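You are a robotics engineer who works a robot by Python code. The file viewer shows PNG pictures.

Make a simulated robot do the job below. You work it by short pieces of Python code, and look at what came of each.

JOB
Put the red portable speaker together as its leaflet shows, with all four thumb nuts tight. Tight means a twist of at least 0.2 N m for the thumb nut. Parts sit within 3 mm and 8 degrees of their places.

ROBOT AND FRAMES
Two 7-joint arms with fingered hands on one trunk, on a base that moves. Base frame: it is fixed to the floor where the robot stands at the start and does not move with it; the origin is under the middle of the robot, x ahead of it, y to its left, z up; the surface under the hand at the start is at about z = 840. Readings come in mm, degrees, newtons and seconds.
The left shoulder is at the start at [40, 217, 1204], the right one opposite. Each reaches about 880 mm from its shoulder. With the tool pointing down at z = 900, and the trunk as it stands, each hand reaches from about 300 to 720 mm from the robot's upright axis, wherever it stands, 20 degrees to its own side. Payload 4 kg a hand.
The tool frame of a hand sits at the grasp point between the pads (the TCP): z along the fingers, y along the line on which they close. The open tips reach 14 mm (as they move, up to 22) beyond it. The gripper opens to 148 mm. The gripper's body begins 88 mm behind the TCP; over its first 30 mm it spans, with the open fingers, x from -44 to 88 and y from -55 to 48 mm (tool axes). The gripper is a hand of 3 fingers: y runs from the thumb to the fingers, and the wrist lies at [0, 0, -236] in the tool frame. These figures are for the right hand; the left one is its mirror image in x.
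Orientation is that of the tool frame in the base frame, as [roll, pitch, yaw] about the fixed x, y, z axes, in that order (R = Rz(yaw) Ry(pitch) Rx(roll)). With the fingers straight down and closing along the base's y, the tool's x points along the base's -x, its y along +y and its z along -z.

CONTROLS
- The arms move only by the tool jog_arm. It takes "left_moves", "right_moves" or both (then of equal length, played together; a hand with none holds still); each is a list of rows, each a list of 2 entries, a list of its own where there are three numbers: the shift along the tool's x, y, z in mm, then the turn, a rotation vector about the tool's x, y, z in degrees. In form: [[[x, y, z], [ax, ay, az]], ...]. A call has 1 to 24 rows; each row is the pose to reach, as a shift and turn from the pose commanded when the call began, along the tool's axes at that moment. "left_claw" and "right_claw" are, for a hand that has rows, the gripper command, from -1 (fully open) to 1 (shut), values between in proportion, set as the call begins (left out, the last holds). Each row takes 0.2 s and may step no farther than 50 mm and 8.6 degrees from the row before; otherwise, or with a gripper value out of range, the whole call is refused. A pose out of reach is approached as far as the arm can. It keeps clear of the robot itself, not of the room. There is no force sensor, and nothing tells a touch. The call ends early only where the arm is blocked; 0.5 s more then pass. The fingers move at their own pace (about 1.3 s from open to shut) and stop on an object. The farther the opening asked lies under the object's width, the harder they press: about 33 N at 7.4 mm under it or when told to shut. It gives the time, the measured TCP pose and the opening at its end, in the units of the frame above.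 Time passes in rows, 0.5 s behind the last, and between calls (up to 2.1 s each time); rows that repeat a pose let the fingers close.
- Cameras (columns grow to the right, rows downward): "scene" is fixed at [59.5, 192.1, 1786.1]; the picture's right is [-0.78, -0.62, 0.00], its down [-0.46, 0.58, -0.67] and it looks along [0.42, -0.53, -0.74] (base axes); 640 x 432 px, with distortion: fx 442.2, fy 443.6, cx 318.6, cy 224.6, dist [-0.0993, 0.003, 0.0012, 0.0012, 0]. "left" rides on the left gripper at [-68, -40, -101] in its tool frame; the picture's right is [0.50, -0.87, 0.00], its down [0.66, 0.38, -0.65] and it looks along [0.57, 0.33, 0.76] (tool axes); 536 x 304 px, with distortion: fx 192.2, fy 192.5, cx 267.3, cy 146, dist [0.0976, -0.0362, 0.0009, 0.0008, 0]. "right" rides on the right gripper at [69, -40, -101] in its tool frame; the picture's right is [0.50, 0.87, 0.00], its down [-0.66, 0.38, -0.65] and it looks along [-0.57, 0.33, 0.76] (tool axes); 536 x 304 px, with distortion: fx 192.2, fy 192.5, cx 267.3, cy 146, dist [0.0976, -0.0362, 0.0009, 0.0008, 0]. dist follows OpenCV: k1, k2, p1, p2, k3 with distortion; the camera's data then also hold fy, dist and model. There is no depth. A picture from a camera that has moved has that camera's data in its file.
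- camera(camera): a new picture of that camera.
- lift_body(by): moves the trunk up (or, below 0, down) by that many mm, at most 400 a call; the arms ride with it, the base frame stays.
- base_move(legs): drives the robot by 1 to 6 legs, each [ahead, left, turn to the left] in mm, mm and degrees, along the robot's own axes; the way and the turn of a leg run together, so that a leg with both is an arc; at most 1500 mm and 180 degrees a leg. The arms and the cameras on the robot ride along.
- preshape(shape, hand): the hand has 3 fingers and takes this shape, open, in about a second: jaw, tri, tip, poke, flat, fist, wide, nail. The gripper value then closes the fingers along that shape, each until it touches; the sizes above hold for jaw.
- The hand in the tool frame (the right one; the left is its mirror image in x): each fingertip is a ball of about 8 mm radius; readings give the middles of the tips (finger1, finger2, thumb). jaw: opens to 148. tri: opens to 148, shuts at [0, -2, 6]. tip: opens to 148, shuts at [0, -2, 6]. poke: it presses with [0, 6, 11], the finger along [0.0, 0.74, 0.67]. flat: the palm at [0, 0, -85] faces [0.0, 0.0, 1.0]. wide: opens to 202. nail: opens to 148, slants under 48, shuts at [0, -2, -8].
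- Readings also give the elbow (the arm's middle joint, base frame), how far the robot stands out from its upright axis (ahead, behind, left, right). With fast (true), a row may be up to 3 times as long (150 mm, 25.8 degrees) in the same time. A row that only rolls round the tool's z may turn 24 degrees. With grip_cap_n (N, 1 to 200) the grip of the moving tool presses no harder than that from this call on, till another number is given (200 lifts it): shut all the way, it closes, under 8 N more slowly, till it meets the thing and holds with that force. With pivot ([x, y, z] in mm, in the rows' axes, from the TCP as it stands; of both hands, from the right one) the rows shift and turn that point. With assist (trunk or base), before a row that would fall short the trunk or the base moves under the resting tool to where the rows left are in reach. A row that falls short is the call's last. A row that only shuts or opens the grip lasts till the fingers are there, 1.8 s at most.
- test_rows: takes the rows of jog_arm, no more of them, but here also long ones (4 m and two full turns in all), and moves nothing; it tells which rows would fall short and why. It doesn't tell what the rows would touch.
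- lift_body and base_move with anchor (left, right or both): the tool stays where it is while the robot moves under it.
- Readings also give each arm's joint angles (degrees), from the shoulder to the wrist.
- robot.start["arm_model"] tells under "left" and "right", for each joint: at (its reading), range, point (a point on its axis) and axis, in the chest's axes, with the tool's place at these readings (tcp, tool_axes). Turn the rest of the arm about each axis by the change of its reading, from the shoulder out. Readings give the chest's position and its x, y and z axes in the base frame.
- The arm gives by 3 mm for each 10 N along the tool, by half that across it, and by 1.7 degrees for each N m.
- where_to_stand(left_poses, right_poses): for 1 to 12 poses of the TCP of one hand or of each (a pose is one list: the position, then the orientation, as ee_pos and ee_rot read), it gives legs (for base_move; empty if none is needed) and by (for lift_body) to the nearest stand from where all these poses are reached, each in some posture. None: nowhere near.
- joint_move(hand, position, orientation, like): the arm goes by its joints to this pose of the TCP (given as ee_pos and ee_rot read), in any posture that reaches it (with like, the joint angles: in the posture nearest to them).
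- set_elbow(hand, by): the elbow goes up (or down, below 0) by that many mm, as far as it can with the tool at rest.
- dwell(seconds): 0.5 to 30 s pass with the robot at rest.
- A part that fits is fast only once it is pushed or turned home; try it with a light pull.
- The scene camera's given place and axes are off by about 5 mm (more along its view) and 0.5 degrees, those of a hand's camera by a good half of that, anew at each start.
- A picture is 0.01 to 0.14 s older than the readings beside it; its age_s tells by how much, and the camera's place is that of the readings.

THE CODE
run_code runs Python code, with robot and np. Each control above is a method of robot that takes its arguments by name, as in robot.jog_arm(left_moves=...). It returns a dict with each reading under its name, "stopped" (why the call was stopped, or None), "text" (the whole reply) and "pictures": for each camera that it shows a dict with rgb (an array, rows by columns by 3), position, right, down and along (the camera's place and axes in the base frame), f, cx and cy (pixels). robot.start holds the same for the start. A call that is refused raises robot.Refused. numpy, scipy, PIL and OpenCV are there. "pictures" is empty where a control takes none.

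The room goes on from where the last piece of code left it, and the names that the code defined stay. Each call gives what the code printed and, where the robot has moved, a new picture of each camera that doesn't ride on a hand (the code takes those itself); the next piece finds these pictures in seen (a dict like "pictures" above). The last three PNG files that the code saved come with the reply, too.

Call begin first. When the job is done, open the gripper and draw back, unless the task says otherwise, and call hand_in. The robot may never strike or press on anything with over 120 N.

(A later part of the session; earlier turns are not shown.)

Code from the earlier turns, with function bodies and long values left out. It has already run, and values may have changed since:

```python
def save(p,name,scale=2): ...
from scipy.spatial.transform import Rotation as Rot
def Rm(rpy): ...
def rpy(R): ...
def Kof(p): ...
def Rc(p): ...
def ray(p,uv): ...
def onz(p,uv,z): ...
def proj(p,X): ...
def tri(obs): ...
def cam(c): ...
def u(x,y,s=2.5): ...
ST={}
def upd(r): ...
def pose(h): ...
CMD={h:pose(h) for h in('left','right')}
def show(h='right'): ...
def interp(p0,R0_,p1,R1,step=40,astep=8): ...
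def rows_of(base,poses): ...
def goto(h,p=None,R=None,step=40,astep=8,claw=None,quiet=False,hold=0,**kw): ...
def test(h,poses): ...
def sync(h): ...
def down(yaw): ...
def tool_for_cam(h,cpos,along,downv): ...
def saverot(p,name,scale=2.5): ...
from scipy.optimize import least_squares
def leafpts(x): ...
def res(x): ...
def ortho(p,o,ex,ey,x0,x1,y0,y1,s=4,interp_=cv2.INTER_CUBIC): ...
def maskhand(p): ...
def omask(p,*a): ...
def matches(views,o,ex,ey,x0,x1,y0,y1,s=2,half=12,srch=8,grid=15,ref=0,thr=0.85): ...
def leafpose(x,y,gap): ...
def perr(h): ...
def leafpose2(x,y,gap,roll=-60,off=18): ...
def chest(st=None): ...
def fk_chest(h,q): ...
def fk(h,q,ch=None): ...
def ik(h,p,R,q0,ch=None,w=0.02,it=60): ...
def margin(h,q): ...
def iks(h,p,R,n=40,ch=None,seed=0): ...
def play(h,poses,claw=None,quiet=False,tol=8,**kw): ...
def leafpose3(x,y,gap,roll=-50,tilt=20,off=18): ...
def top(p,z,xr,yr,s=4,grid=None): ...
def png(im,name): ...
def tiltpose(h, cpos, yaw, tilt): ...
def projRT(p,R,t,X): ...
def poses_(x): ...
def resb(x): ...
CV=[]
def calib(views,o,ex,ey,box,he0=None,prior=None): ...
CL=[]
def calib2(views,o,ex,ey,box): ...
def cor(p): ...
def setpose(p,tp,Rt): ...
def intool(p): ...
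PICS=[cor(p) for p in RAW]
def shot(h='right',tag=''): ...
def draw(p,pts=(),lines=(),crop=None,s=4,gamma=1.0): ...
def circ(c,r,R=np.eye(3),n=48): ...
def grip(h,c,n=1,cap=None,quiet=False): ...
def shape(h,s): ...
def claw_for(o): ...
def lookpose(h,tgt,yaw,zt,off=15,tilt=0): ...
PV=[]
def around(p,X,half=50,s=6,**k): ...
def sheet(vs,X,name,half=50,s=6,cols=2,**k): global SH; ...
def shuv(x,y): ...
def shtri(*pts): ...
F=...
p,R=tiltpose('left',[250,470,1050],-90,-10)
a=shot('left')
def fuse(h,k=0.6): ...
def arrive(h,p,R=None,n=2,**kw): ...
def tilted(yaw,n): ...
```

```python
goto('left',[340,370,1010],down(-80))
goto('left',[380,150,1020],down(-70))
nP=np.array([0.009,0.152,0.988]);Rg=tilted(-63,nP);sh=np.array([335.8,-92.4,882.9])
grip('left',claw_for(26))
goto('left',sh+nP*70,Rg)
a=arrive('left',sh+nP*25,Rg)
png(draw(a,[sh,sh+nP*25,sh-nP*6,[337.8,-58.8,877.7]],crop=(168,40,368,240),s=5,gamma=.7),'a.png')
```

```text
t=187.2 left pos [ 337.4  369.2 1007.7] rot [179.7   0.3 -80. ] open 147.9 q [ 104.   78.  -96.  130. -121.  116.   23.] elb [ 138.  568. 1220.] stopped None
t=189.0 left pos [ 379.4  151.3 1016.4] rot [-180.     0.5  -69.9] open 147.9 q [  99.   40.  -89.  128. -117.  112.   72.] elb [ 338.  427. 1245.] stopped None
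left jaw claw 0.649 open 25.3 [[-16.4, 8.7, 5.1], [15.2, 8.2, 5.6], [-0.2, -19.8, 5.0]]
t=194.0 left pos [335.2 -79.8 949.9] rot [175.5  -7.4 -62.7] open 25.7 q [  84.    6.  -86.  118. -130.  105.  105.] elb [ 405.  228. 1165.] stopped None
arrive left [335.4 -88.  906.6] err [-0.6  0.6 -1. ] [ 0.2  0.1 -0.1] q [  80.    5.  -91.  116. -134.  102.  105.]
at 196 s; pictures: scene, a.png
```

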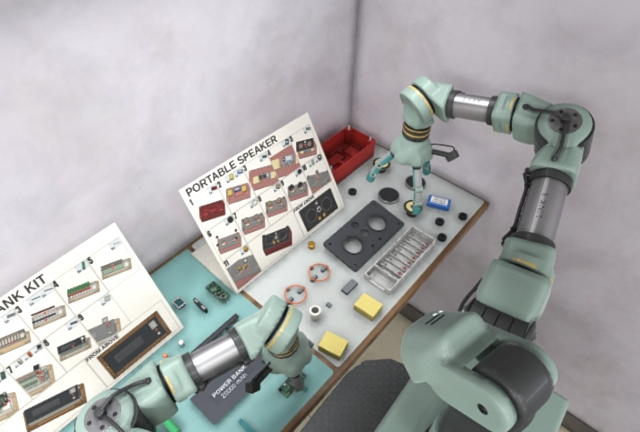

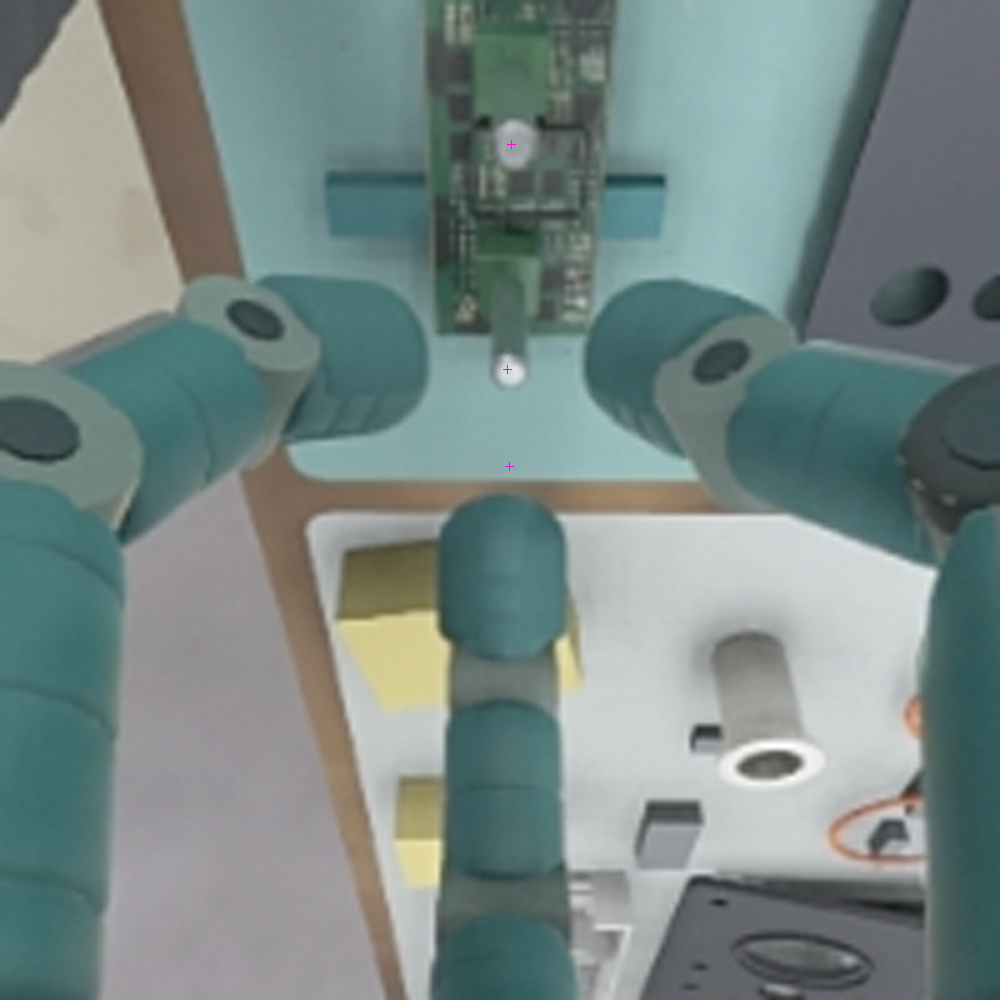

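```python
a0=arrive('left',sh-nP*1,Rg,n=1,step=12)
grip('left',1,n=6,cap=6)
a1=shot('left')
grip('left',1,n=3,cap=15)
a2=shot('left')
png(np.hstack([draw(v,[sh,[337.8,-58.8,877.7]],crop=(208,10,328,200),s=4,gamma=.7) for v in(a0,a1,a2)]),'a.png')
```

```text
arrive left [336.1 -91.9 882. ] err [0.3 0.7 0.1] [-0.1 -0.1  0.4] q [  77.    5.  -93.  114. -137.  100.  106.]
left jaw claw 1 open 1.4 [[-8.0, 4.4, 6.0], [8.2, 4.3, 5.8], [0.7, -8.2, 6.5]]
left jaw claw 1 open 1.7 [[-8.5, 3.9, 5.5], [6.6, 3.7, 5.0], [0.7, -7.1, 5.5]]
at 201 s; pictures: scene, a.png
```

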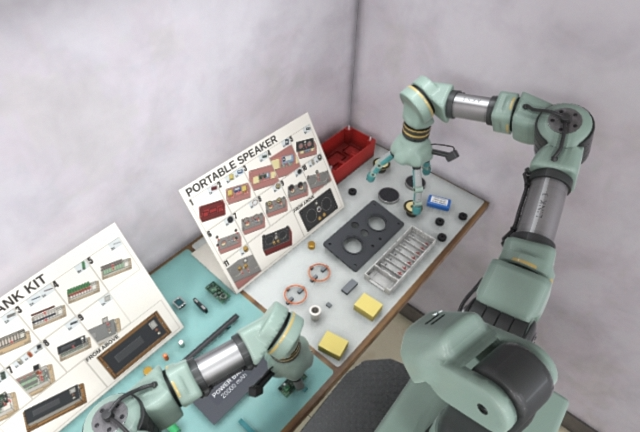

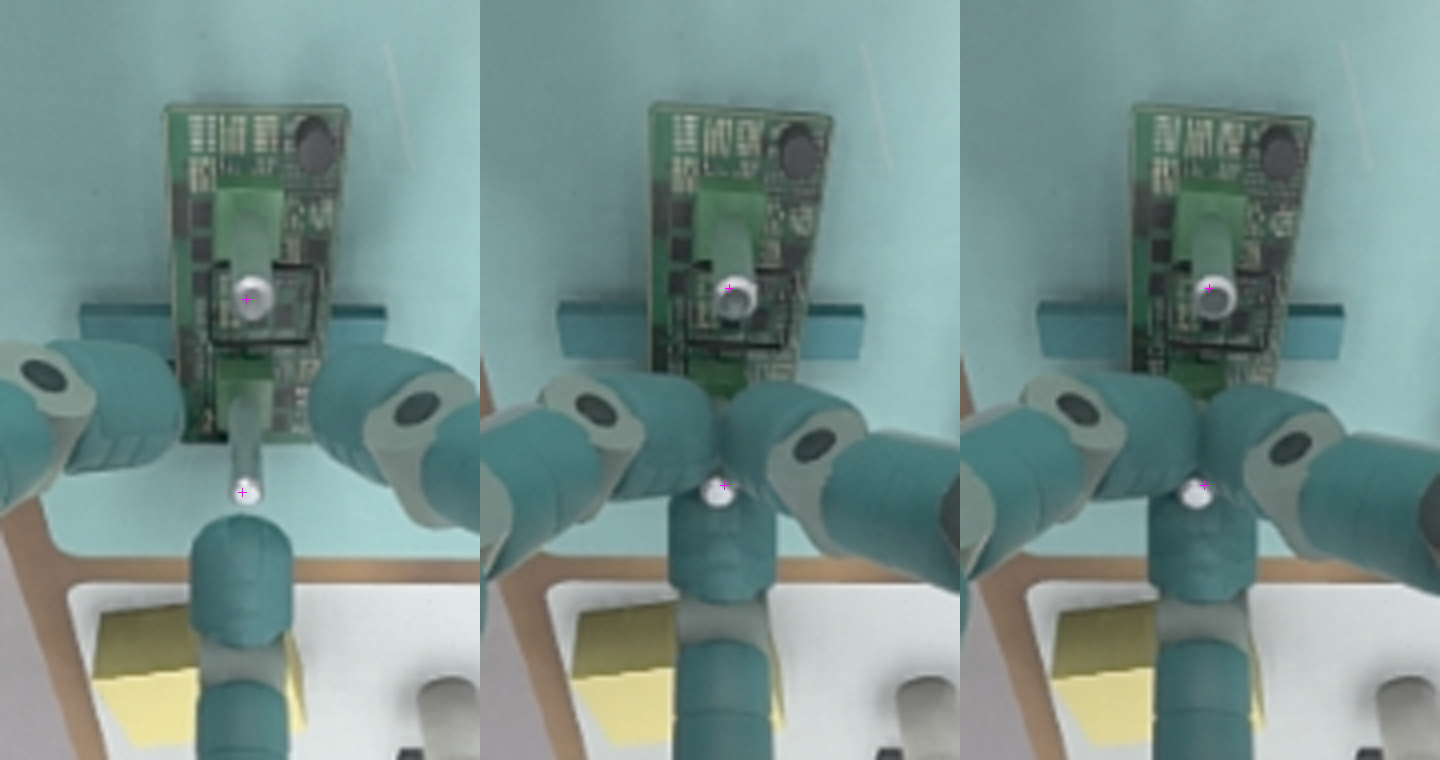

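```python
goto('left',CMD['left'][0]+[0,0,25],step=8);a0=shot('left')
goto('left',CMD['left'][0]+[0,0,10],down(-63),astep=4);a1=shot('left')
goto('left',[342,-5,905],step=20);a2=shot('left')
png(np.hstack([draw(v,crop=(208,10,328,200),s=4,gamma=.7) for v in(a0,a1,a2)]),'a.png')
```

```text
t=202.3 left pos [335.5 -91.8 907.5] rot [175.7  -7.7 -62.4] open 1.7 q [  80.    5.  -90.  115. -134.  102.  106.] elb [ 401.  218. 1132.] stopped None
t=203.3 left pos [335.8 -92.4 918.5] rot [-179.7    0.2  -62.8] open 1.7 q [  85.   -1.  -93.  110. -131.  108.  104.] elb [ 404.  180. 1164.] stopped None
t=204.8 left pos [342.6  -5.  904.7] rot [-179.7    0.2  -62.8] open 1.7 q [  84.   13.  -95.  122. -132.  106.  103.] elb [ 399.  267. 1160.] stopped None
at 205 s; pictures: scene, a.png
```

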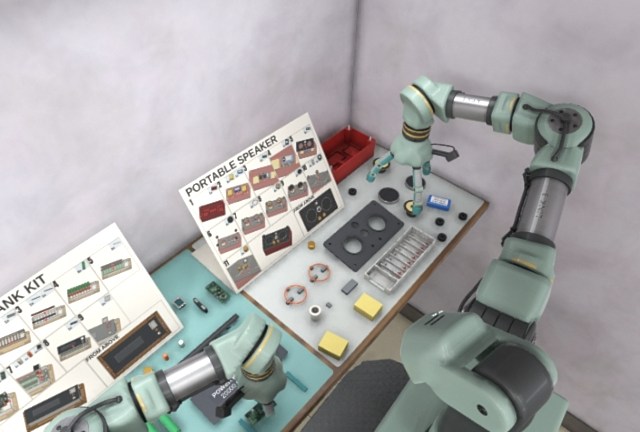

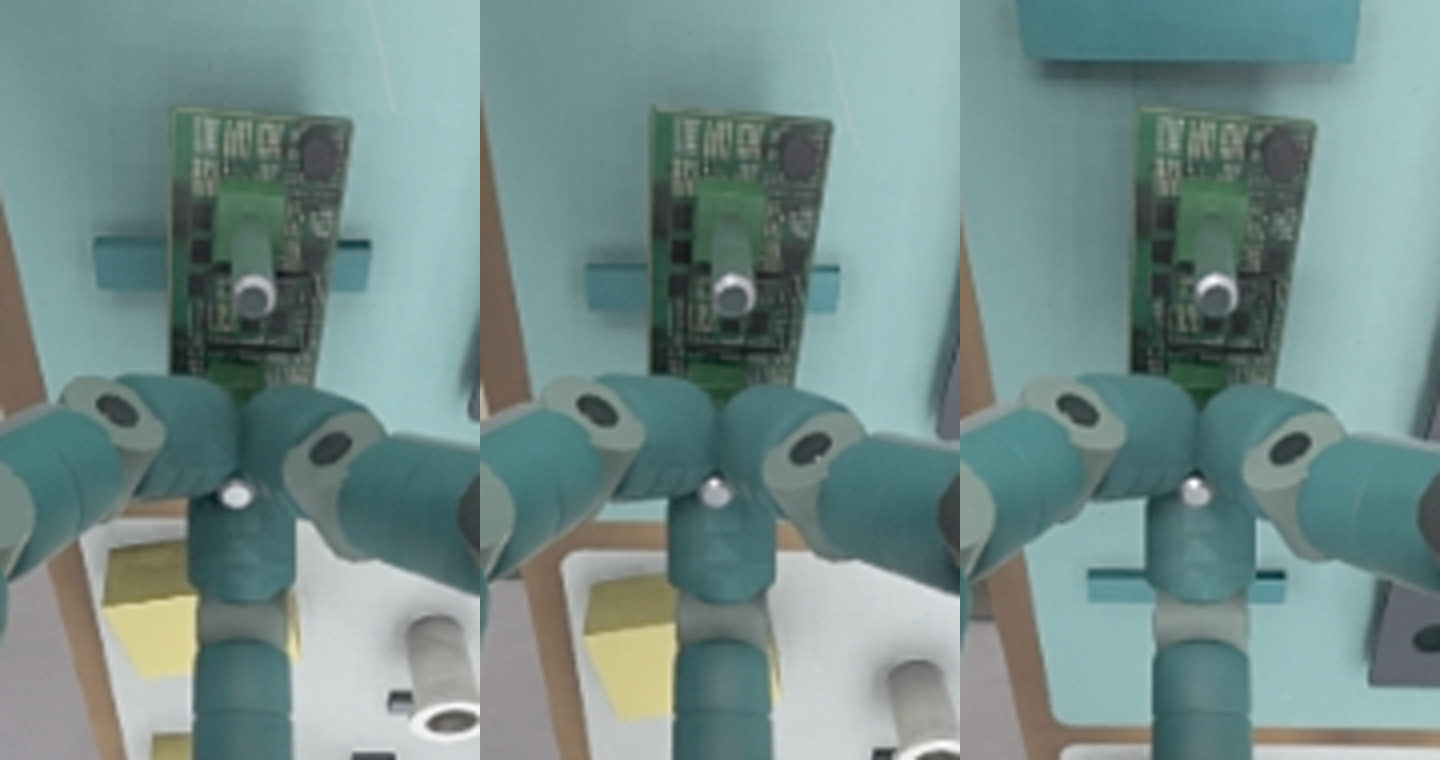

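```python
arrive('left',[342,-22,885],down(-60),n=1,step=15)
for z in [879,877,875.5,874]:
    goto('left',[342,-22,z],quiet=True);a=shot('left');print(z,a['tp'],proj(intool(a),[0,0,0]))
    PICS[-1]['tag']='put'
ims=[draw(v,crop=(208,10,328,200),s=3,gamma=.7) for v in PICS[-4:]]
png(np.hstack(ims),'a.png')
```

```text
arrive left [342.8 -21.4 884.6] err [ 0.8  0.6 -0.4] [0.3 0.1 0.1] q [  82.   10.  -96.  118. -134.  106.  106.]
879 [343.1 -21.7 879.6] [268.4 131.1]
877 [342.4 -21.7 877.1] [268.4 131.1]
875.5 [341.7 -22.  874.7] [268.4 131.1]
874 [342.2 -22.7 874.7] [268.4 131.1]
at 209 s; pictures: scene, a.png
```

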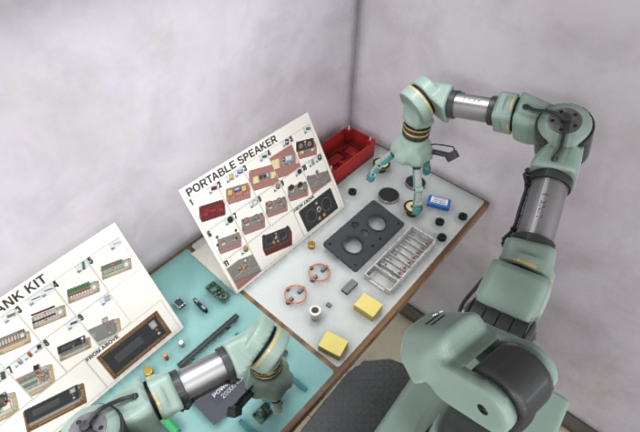

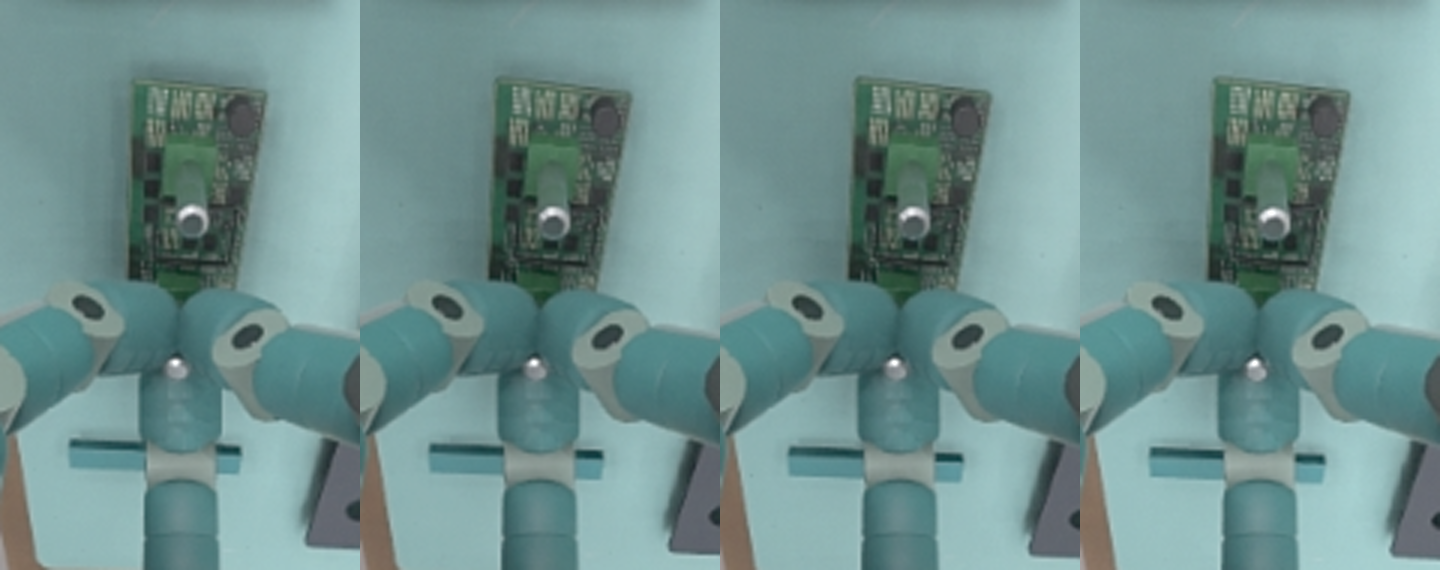

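```python
grip('left',claw_for(26),n=2);a0=shot('left')
goto('left',[342,-22,930],step=20);a1=shot('left')
grip('left',-1,quiet=True)
FV=[]
for tgt,yaw in [((325,-200),-60),((335,-215),-20)]:
    goto('left',*lookpose('left',tgt,yaw,950,0));FV.append(shot('left','foam'))
png(np.hstack([draw(v,crop=(208,10,328,200),s=4,gamma=.7) for v in(a0,a1)]),'a.png')
png(np.vstack([draw(v,s=2.5) for v in FV]),'b.png')
```

```text
left jaw claw 0.649 open 26.9 [[-17.5, 9.9, 6.5], [17.6, 11.1, 5.7], [0.4, -19.8, 5.0]]
t=211.7 left pos [341.9 -22.2 930.2] rot [-180.     0.2  -59.8] open 27.0 q [  86.   10.  -92.  120. -130.  109.  105.] elb [ 404.  252. 1172.] stopped None
t=214.8 left pos [ 325.7 -200.5  948.3] rot [-179.8    0.4  -59.9] open 146.7 q [  89.  -18.  -91.   90. -127.  110.  103.] elb [ 375.   75. 1187.] stopped None
t=216.3 left pos [ 335.7 -215.7  948.8] rot [179.9   0.  -19.6] open 146.7 q [  85.  -20.  -87.   85. -134.  115.  137.] elb [ 370.   65. 1170.] stopped None
at 216 s; pictures: scene, a.png, b.png
```

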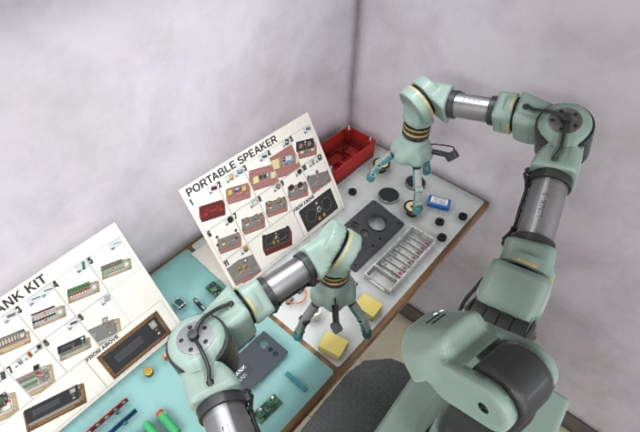

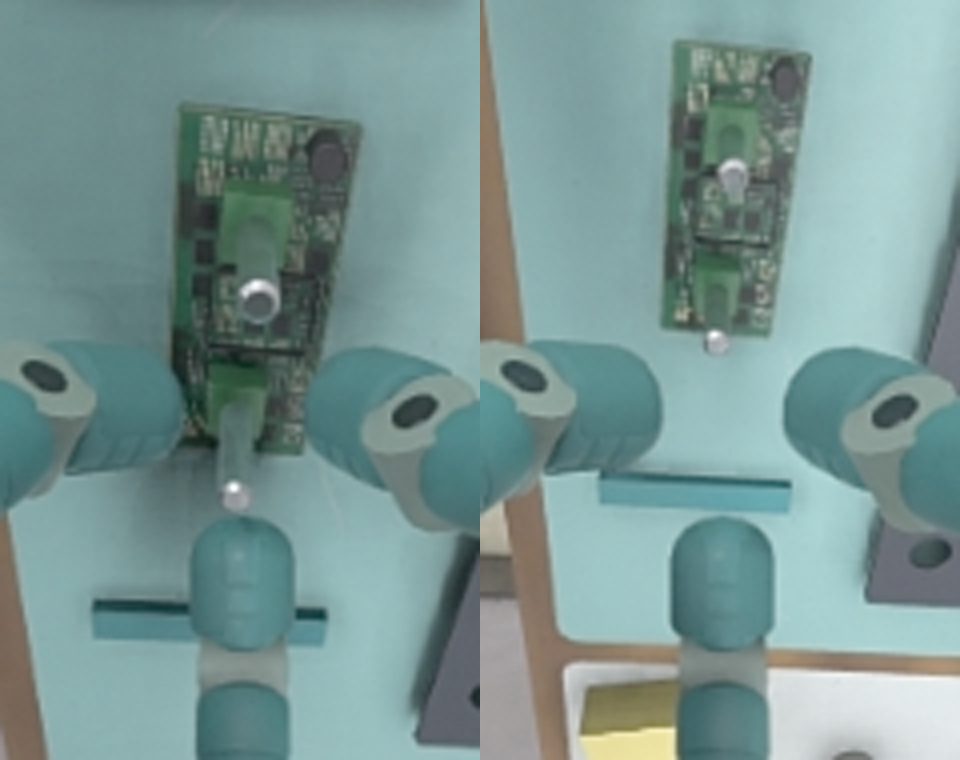

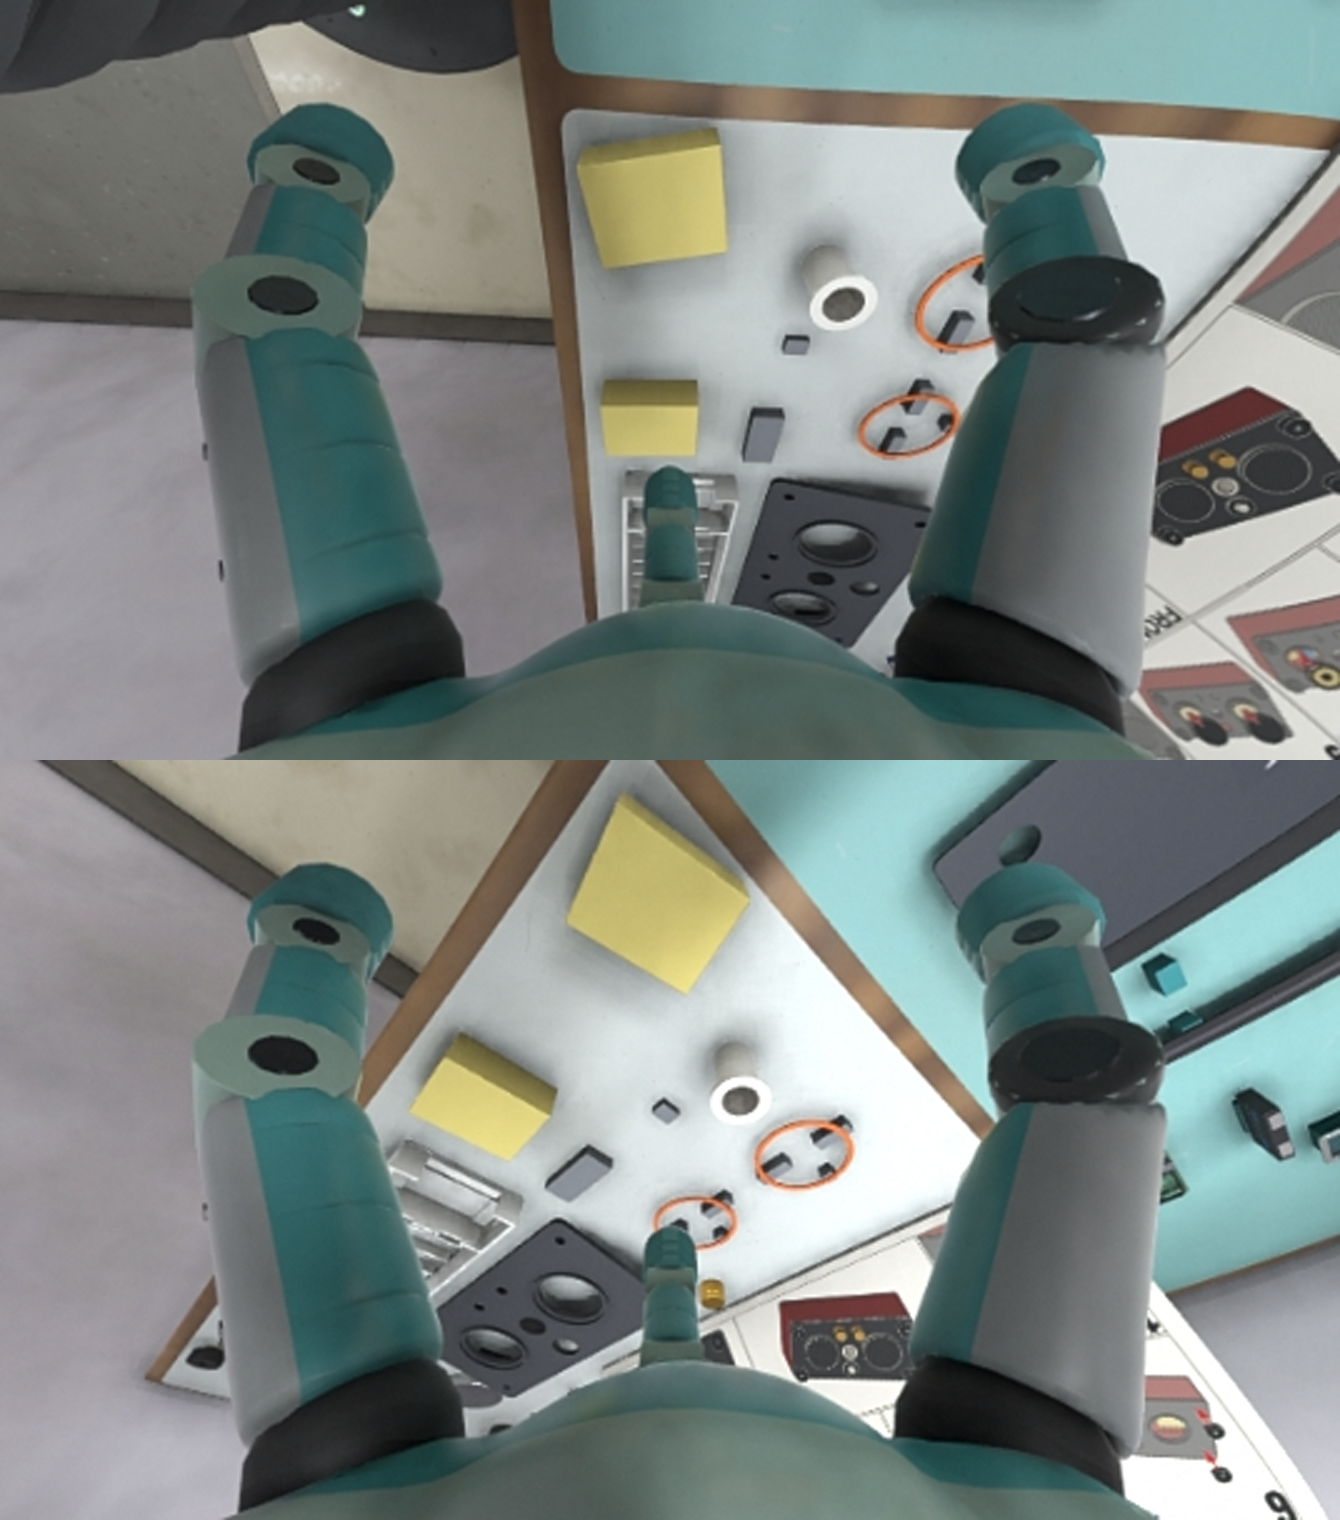

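```python
from scipy.ndimage import map_coordinates,gaussian_filter,gaussian_filter1d
def fingers(tips):
    out=[]
    for t in np.array(tips):
        r=np.hypot(t[0],t[1]);d=np.array([t[0]/r,t[1]/r,0]) if r>1 else np.array([0,-1,0])
        xs=[5.5,20,31,42,82,110]
        dip=d*np.interp(r,xs,[24,39,49,59,88,103])+[0,0,np.interp(r,xs,[-4.5,-5,-5.5,-8,-15,-30])]
        pip=d*np.interp(r,xs,[40,53,60,66,78,80])+[0,0,np.interp(r,xs,[-36,-37,-40,-42,-52,-58])]
        if t[2]<-3 and r<45: dip=d*(r+22)+[0,0,-12];pip=d*np.interp(r,xs,[52,62,68,72,78,80])+[0,0,-40]
        out.append(np.array([t,dip,pip,d*39+[0,0,-89]]))
    return out
def fingerballs(tips,n=5):
    return np.vstack([a+(b-a)*np.linspace(0,1,n)[:,None] for F in fingers(tips) for a,b in zip(F[:-1],F[1:])])
def visible(p,X,rad=12.0):
    uv=proj(p,X);Xc=(X-p['position'])@Rc(p)
    ok=(Xc[:,2]>5)&(uv[:,0]>3)&(uv[:,0]<p['rgb'].shape[1]-4)&(uv[:,1]>3)&(uv[:,1]<p['rgb'].shape[0]-4)&(np.hypot(Xc[:,0],Xc[:,1])<1.7*Xc[:,2])
    if p['h']=='scene': return ok
    ok&=uv[:,1]<232+np.abs(uv[:,0]-268)**2/250
    B=fingerballs(p['tips'])@p['tR'].T+p['tp']-p['position']
    D=X-p['position'];L=np.linalg.norm(D,axis=1);D=D/L[:,None]
    t=D@B.T;d2=(B*B).sum(1)[None]-t*t
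    return ok&~((d2<rad**2)&(t<L[:,None]+3)).any(1)
def seg(a,b,n=None,trim=0.08):
    a=np.array(a,float);b=np.array(b,float);n=n or max(4,int(np.linalg.norm(b-a)/2.5))
    return a+(b-a)*np.linspace(trim,1-trim,n)[:,None]
def shifted(p,d):
    q=dict(p);q['position']=p['position']+d;q['tp']=p['tp']+d;return q
def fitedges(vs,model,x0,sig=None,ws=(4,2.5,1.5,1.5),vsig=0.45,minc=4,rad=12.0,pr=True,gamma=0.7,fixed=False):
    """model(x,view)->list of curves (fixed sample counts). returns x, shifted views"""
    x0=np.array(x0,float);nx=len(x0);sig=np.full(nx,20.) if sig is None else np.array(sig,float)
    z=np.r_[x0,np.zeros(3*len(vs))]
    IM=[255*(np.asarray(v['rgb'])/255.)**gamma for v in vs]
    for w in ws:
        obs=[]
        for k,v in enumerate(vs):
            vv=shifted(v,z[nx+3*k:nx+3*k+3]) if v['h']!='scene' else v
            C=model(z[:nx],v)
            X=np.vstack(C);uv=[proj(vv,c) for c in C];T=np.vstack([np.gradient(a,axis=0) for a in uv]);uv=np.vstack(uv)
            T/=np.linalg.norm(T,axis=1,keepdims=True)+1e-9;N=np.c_[-T[:,1],T[:,0]]
            ok=visible(vv,X,rad);s=np.arange(-w-1,w+1.01,0.25)
            prof=0
            for tt in(-1,0,1):
                P=uv[:,None]+s[None,:,None]*N[:,None]+tt*T[:,None]*0.8
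                prof=prof+np.stack([map_coordinates(IM[k][...,c],[P[...,1],P[...,0]],order=1,mode='nearest') for c in range(3)],-1)/3
            g=np.linalg.norm(gaussian_filter1d(prof,2.0,axis=1,order=1),axis=2)*4
            pk=(g[:,1:-1]>=g[:,:-2])&(g[:,1:-1]>g[:,2:])&(np.abs(s[1:-1])<=w)
            sc=g[:,1:-1]*pk*np.exp(-s[1:-1]**2/(2*w*w));j=sc.argmax(1)+1;i=np.arange(len(j))
            ok&=(sc.max(1)>0)&(g[i,j]>minc)
            den=g[i,j-1]-2*g[i,j]+g[i,j+1];off=s[j]+0.25*np.clip(0.5*(g[i,j-1]-g[i,j+1])/np.where(den<0,den,-1),-1,1)
            obs.append((ok,(uv+off[:,None]*N)[ok],N[ok],Rc(v)))
        def res(z):
            r=[]
            for k,(v,(ok,e,N,R_)) in enumerate(zip(vs,obs)):
                if not ok.any(): continue
                X=np.vstack(model(z[:nx],v))[ok]
                d=((projRT(v,R_,v['position']+z[nx+3*k:nx+3*k+3],X)-e)*N).sum(1)/0.4
                r.append(np.sign(d)*np.sqrt(2*np.log1p(d*d/2)))
            return np.r_[np.concatenate(r),(z[:nx]-x0)/sig,z[nx:]/(1e-3 if fixed or len(vs)==1 else vsig)]
        f=least_squares(res,z,diff_step=None,x_scale=1.0,max_nfev=30);z=f.x
    n=sum(o[0].sum() for o in obs)
    if pr:
        try: sd=np.sqrt(np.diag(np.linalg.inv(f.jac.T@f.jac)))[:nx]
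        except Exception: sd=0*x0
        print('fit',np.array2string(z[:nx],precision=2),'sd',np.array2string(sd,precision=2),'n',n,'med px %.2f'%(np.median(np.abs(f.fun[:n]))*.4))
    return z[:nx],[shifted(v,z[nx+3*k:nx+3*k+3]) if v['h']!='scene' else v for k,v in enumerate(vs)]
def Rz(a): return Rot.from_euler('z',a,degrees=True).as_matrix()
def rect(c,a,b,R,trim=0.08,n=None):
    P=np.array([[-a,-b,0],[a,-b,0],[a,b,0],[-a,b,0]])/2@R.T+np.array(c)
    return [seg(P[i],P[(i+1)%4],n or 12,trim) for i in range(4)]
def showfit(vs,model,x,X,name,half=50,s=5,cols=3,gamma=0.7):
    ims=[around(v,X,half,s,lines=model(x,v),gamma=gamma)[0] for v in vs]
    cols=min(cols,len(ims))
    while len(ims)%cols: ims.append(np.zeros_like(ims[0]))
    png(np.vstack([np.hstack(ims[i:i+cols]) for i in range(0,len(ims),cols)]),name)
def pk(p,x,y,s=2.5): return (p,u(x,y,s))
A,B=FV
for n_,a_,b_ in [('f1a',(578,166),(616,810)),('f1b',(722,145),(749,901)),('f1c',(727,251),(687,993)),('f1d',(605,269),(567,921)),('f1 bot',(719,128),(745,878)),('f2a',(601,405),(438,1064)),('f2b',(698,402),(549,1117)),('f2c',(696,455),(509,1160)),('f2d',(608,455),(410,1111)),('f2 bot',(697,380),(556,1087)),('tube',(843,302),(741,1099)),('cube',(795,346),(665,1108)),('riser',(750,420),(584,1152))]:
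    print(n_,*tri([pk(A,*a_),pk(B,b_[0],b_[1]-760)]))
```

```text
f1a [ 289.  -189.8  854.8] [1.6, 2.0]
f1b [ 345.2 -180.3  856.3] [0.4, 0.4]
f1c [ 350.2 -221.6  861.7] [0.2, 0.2]
f1d [ 295.9 -230.1  862.1] [0.1, 0.1]
f1 bot [ 344.8 -179.   835.6] [0.9, 0.9]
f2a [ 284.5 -334.9  847.6] [1.7, 2.0]
f2b [ 343.1 -325.1  853.6] [1.2, 1.3]
f2c [ 342.6 -365.9  858.2] [0.0, 0.0]
f2d [ 286.8 -363.4  860.4] [0.0, 0.1]
f2 bot [ 342.3 -323.9  832.5] [0.4, 0.5]
tube [ 402.5 -241.4  872.1] [0.3, 0.3]
cube [ 395.6 -290.1  840.6] [0.6, 0.6]
riser [ 374.6 -338.8  852.4] [0.3, 0.3]
at 216 s; pictures: none, as the robot has not moved
```

```python
sv=[p for p in PICS if p['tag']=='survey'];print([(p['id'],p['h'],p['position'].round(0)) for p in sv])
def mrect(x,v): return rect(x[:3],x[4],x[5],Rz(x[3]))
vs=FV+[sv[0],CL[1],CV[0]]
f1,v1=fitedges(vs,mrect,[322,-206,861,9,55,42],ws=(5,3,2,1.5))
showfit(v1,mrect,f1,f1[:3],'a.png',s=4)
f2,v2=fitedges(vs,mrect,[315,-342,861,-1,55,42],ws=(5,3,2,1.5))
showfit(v2,mrect,f2,f2[:3],'b.png',s=4)
def mcirc(x,v): return [circ(x[:3],x[3])]
tb,v3=fitedges(vs,mcirc,[402,-241,872,14],ws=(3,2,1.5))
showfit(v3,mcirc,tb,tb[:3],'c.png',half=30,s=6)
```

```text
[(15, 'right', array([ 404., -296., 1132.])), (16, 'left', array([ 517.,  -53., 1096.])), (17, 'left', array([ 480.,   59., 1126.])), (18, 'left', array([ 328.,   -3., 1077.])), (19, 'left', array([ 381.,  331., 1184.])), (20, 'left', array([ 382.,  522., 1186.])), (21, 'right', array([ 404., -561., 1130.])), (22, 'right', array([ 334., -701., 1128.])), (23, 'right', array([ 423., -661., 1129.]))]
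fit [ 319.06 -204.03  863.17    8.73   55.57   43.68] sd [0.27 0.28 0.71 0.16 0.21 0.18] n 133 med px 0.09
fit [ 313.4  -338.76  863.42    0.2    55.23   43.72] sd [0.28 0.52 0.67 0.25 0.22 0.24] n 118 med px 0.07
fit [ 399.98 -239.74  877.27   14.1 ] sd [0.33 0.32 0.63 0.06] n 147 med px 0.08
at 216 s; pictures: a.png, b.png, c.png
```

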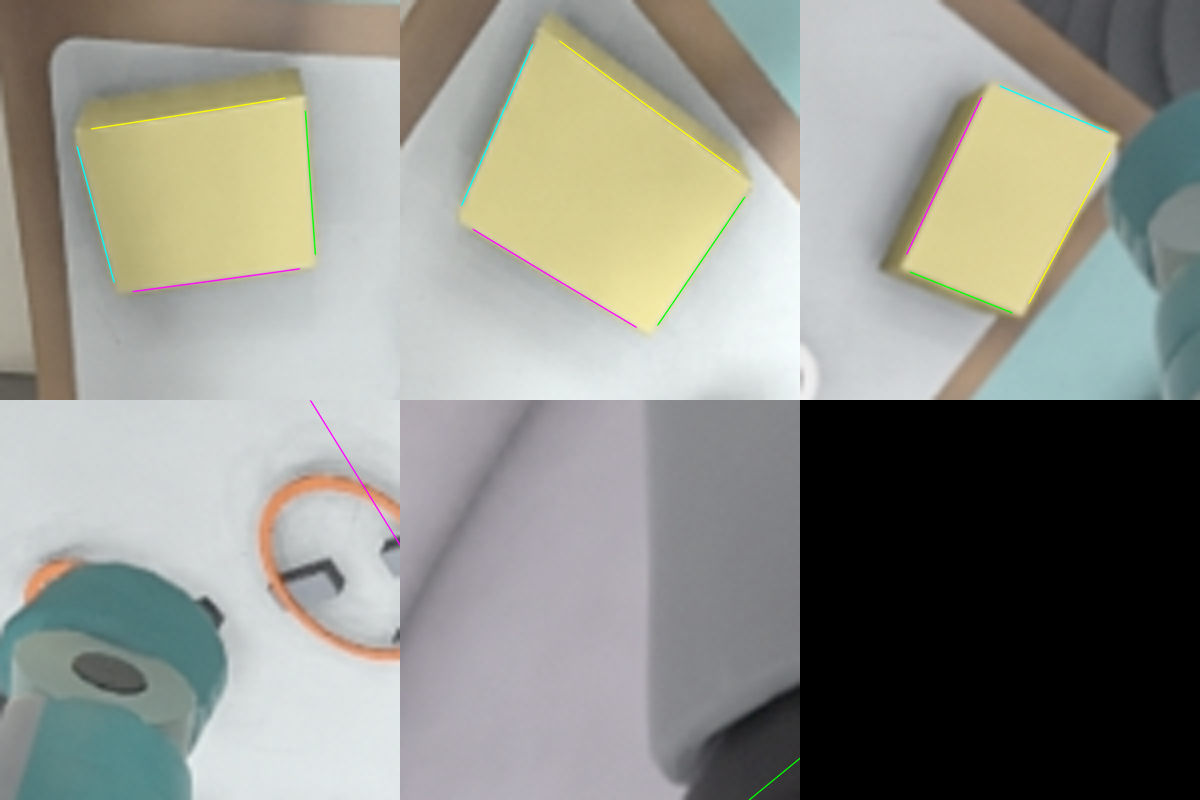

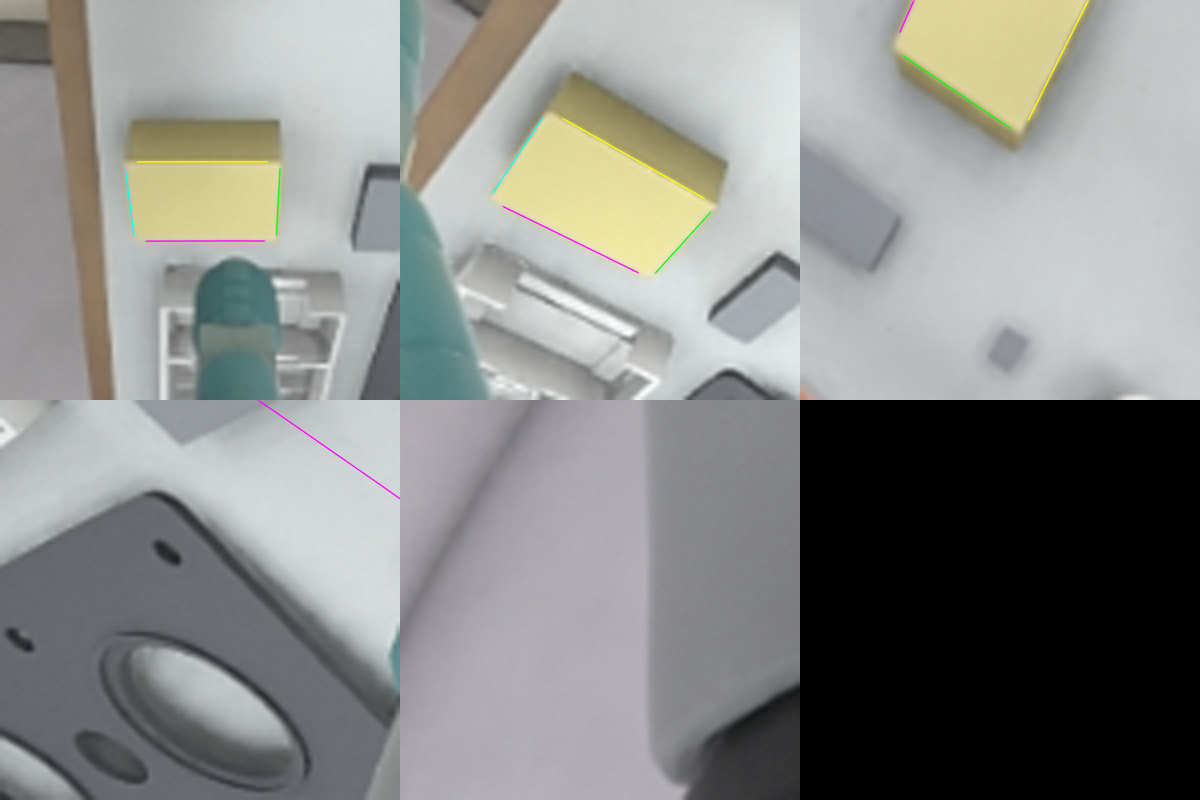

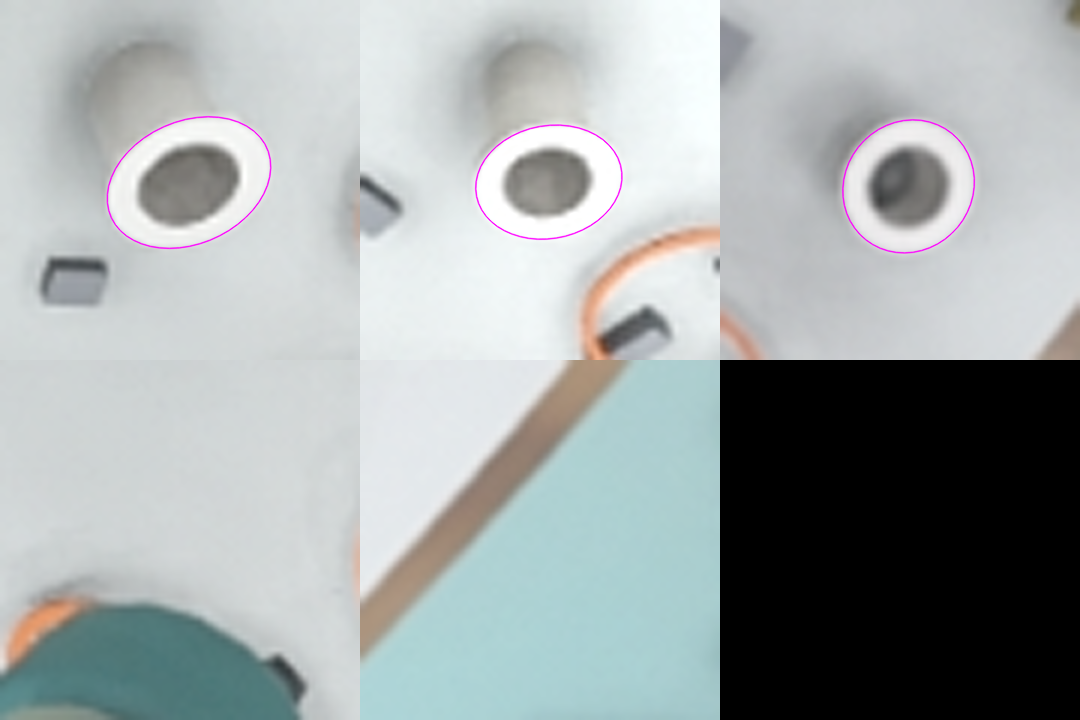

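```python
vs=FV+[sv[0],sv[3]]+PV[:2]
def medge(x,v):
    R=Rz(x[1]);o=np.array([x[0],-200,x[2]])
    return [seg(o+R@[0,-150,0],o+R@[0,170,0],50),seg(o+R@[x[3],10,x[4]],o+R@[x[3],-150,x[4]],30),seg(o+R@[x[3],60,x[4]],o+R@[x[3],170,x[4]],30)]
te,v_=fitedges(vs,medge,[267,-3.2,837,12,1],sig=[10,3,5,5,2],ws=(6,3,2,1.5))
showfit(v_,medge,te,[275,-170,838],'a.png',half=70,s=3)
vs=FV+[sv[0]]
cb,v_=fitedges(vs,mrect,[392,-290,846,-3,12,9],ws=(3,2,1.5,1.5),sig=[5,5,5,2,3,3])
rs,v2=fitedges(vs+[p for p in PICS if p['tag']=='baffle'],mrect,[381,-365,846,-3,20,44],ws=(3,2,1.5,1.5),sig=[5,5,5,2,3,3])
im=top(sv[0],838,(250,450),(-420,-150),4,50)
png(im,'b.png')
showfit(v2,mrect,rs,rs[:3],'c.png',half=40,s=4)
```

```text
fit [265.62  -3.31 839.37  13.6    2.2 ] sd [0.34 0.02 1.27 0.11 0.34] n 361 med px 0.07
fit [ 394.63 -288.52  844.28   -2.11   14.28   10.7 ] sd [0.32 0.4  0.71 0.92 0.17 0.18] n 144 med px 0.22
fit [ 384.84 -364.1   847.87   -3.01   22.99   45.26] sd [0.22 0.27 0.32 0.28 0.18 0.19] n 201 med px 0.22
at 216 s; pictures: a.png, b.png, c.png
```

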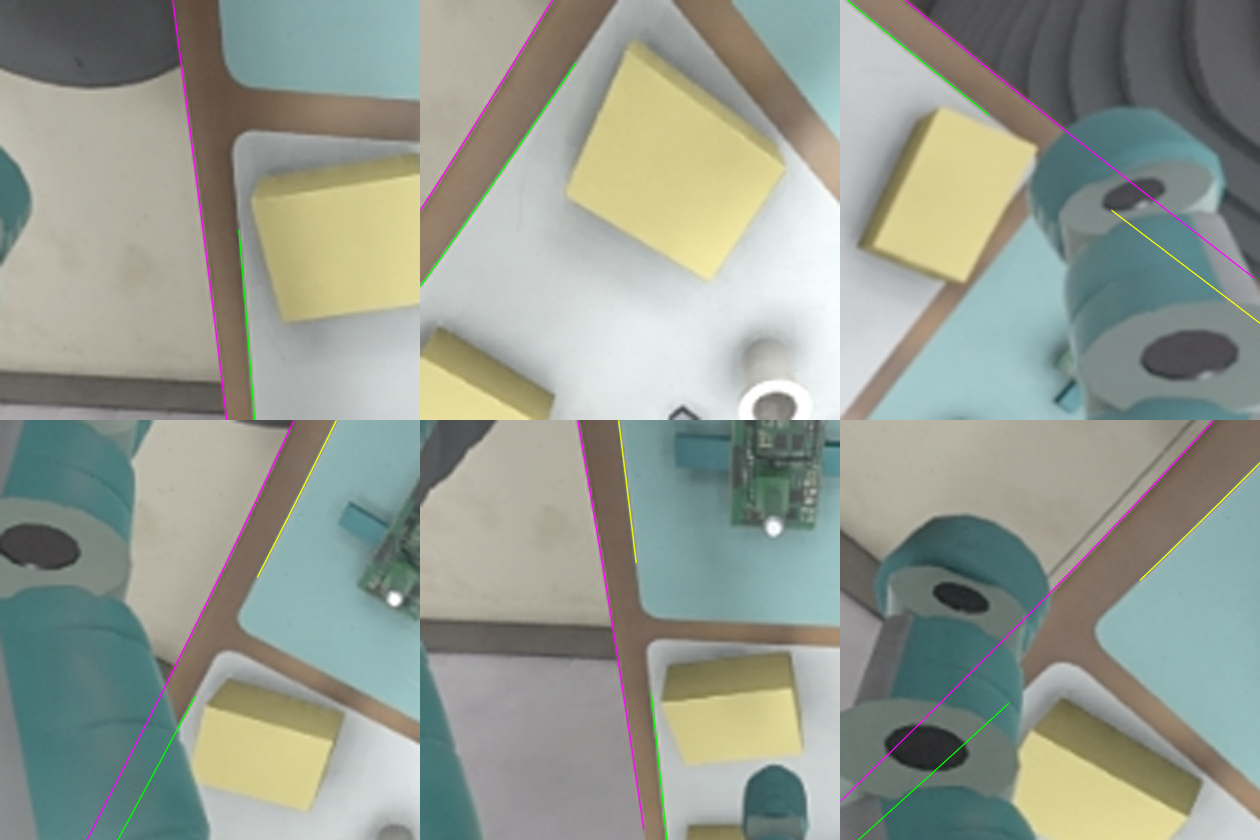

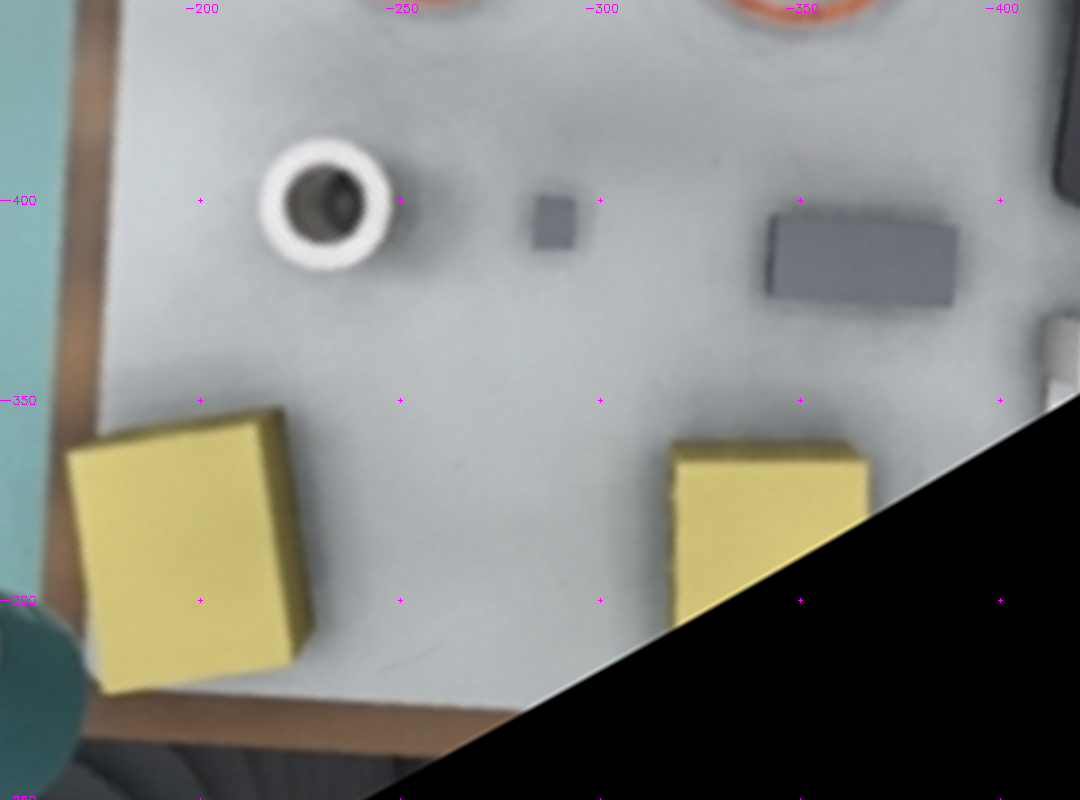

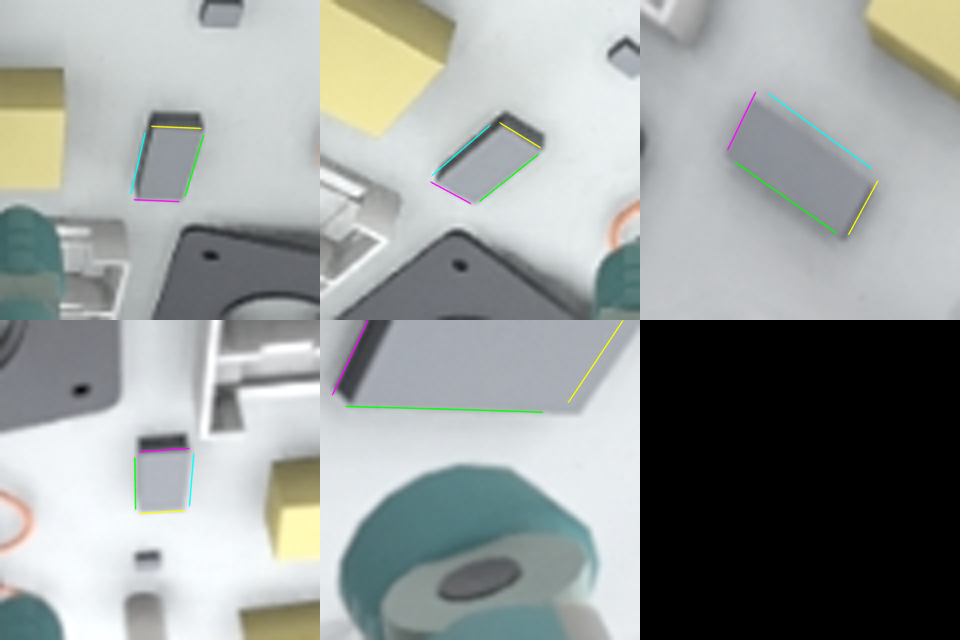

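```python
goto('left',[380,100,1020],down(-70))
goto('right',[400,-480,1100],down(200))
q,e=ik('right',np.array([400,-330,1080.]),down(230),[105,40,-88,110,-118,125,60]);print(q,e,fk('right',q)[2][3])
r=upd(robot.joint_move(hand='right',position=[400,-330,1080],orientation=[180,0,-130],like=[float(x) for x in q]));sync('right');show();print(r['text'][-500:])
```

```text
t=218.7 left pos [ 379.1   97.3 1018. ] rot [179.7  -0.2 -69.8] open 146.7 q [  97.   31.  -88.  125. -118.  111.   78.] elb [ 365.  377. 1245.] stopped None
t=220.0 right pos [ 399.7 -479.  1098.9] rot [ 179.7    0.1 -160.3] open 146.8 q [-16. 122.  10. 101. -88.  92.  58.] elb [ 121. -523. 1384.] stopped None
[ 107.6   64.6  -90.3  116.9 -119.9  125.    49.7] 0.01715911826563483 [ 215.  -531.3 1258.5]
t=225.7 right pos [ 400.3 -328.7 1079.7] rot [ 179.9   -0.1 -130. ] open 146.8 q [ 107.   64.  -89.  118. -120.  126.   50.] elb [ 217. -532. 1258.] stopped None
79.7]
right_ee_rot: [179.9, -0.1, -130.0]
right_opening: 146.8
right_shape: jaw
right_fingertips: [[70.7, 41.1, 5.7], [-70.7, 40.6, 5.9], [0.1, -82.1, 5.7]]
right_joint angles: [107.3, 64.5, -88.9, 118.0, -120.1, 126.2, 50.3]
right_elbow: [217.4, -531.7, 1258.4]
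trunk travel left (down, up): [-373.0, 132.0]
robot x, y, heading: [-3.2, -4.4, 0.1]
stands out: [475.0, 276.0, 437.0, 602.0]
chest position: [5.6, -1.5, 1200.7]
chest axes: [[1.0, 0.0, -0.0041], [0.0, 1.0, 0.001], [0.0041, -0.001, 1.0]]
at 226 s; pictures: scene
```

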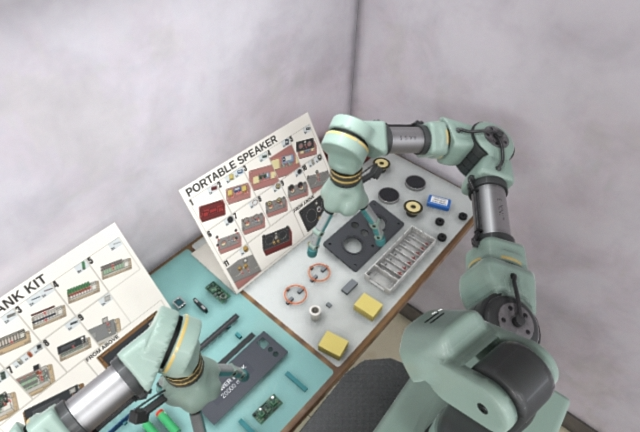

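```python
goto('left',[380,250,1020],down(-70),quiet=True)
def foam_grasp(h,f,yaw,depth=7):
    R=down(yaw);th=R@np.array([0,-1,0.]);p=np.array(f[:3])+th*1.4;p[2]=f[2]-depth+6
    return p,R
p,R=foam_grasp('right',f1,f1[3]-90)
grip('right',claw_for(66),quiet=True)
goto('right',p+[0,0,90],R)
a=arrive('right',p+[0,0,30],R)
x,v_=fitedges([a],mrect,f1,sig=[3,3,.3,2,.2,.2])
a0=arrive('right',p,R,n=1,step=15)
grip('right',1,n=5,cap=6);a1=shot()
png(np.hstack([draw(v,lines=mrect(f1,v),crop=(168,20,368,230),s=2.5) for v in(a,a0,a1)]),'a.png')
```

```text
t=232.0 right pos [ 319.5 -205.   952.5] rot [-180.    -0.2  -81.3] open 65.7 q [  89.   51.  -92.  142. -127.  108.   48.] elb [ 290. -485. 1198.] stopped None
arrive right [ 320.9 -204.3  893.2] err [ 0.4 -0.5  1. ] [ 0.2 -0.4 -0.1] q [  80.   51.  -98.  140. -139.  102.   50.]
fit [ 319.79 -205.23  863.57    8.81   55.87   43.84] sd [0.12 0.13 0.25 0.26 0.15 0.13] n 40 med px 0.09
arrive right [ 320.4 -203.8  863.8] err [-0.1 -0.   1.6] [ 0.2 -0.3 -0.1] q [  76.   50. -100.  138. -143.  100.   50.]
right jaw claw 1 open 43.9 [[26.4, 15.3, 5.8], [-28.2, 15.4, 4.9], [1.1, -25.5, 5.0]]
at 237 s; pictures: scene, a.png
```

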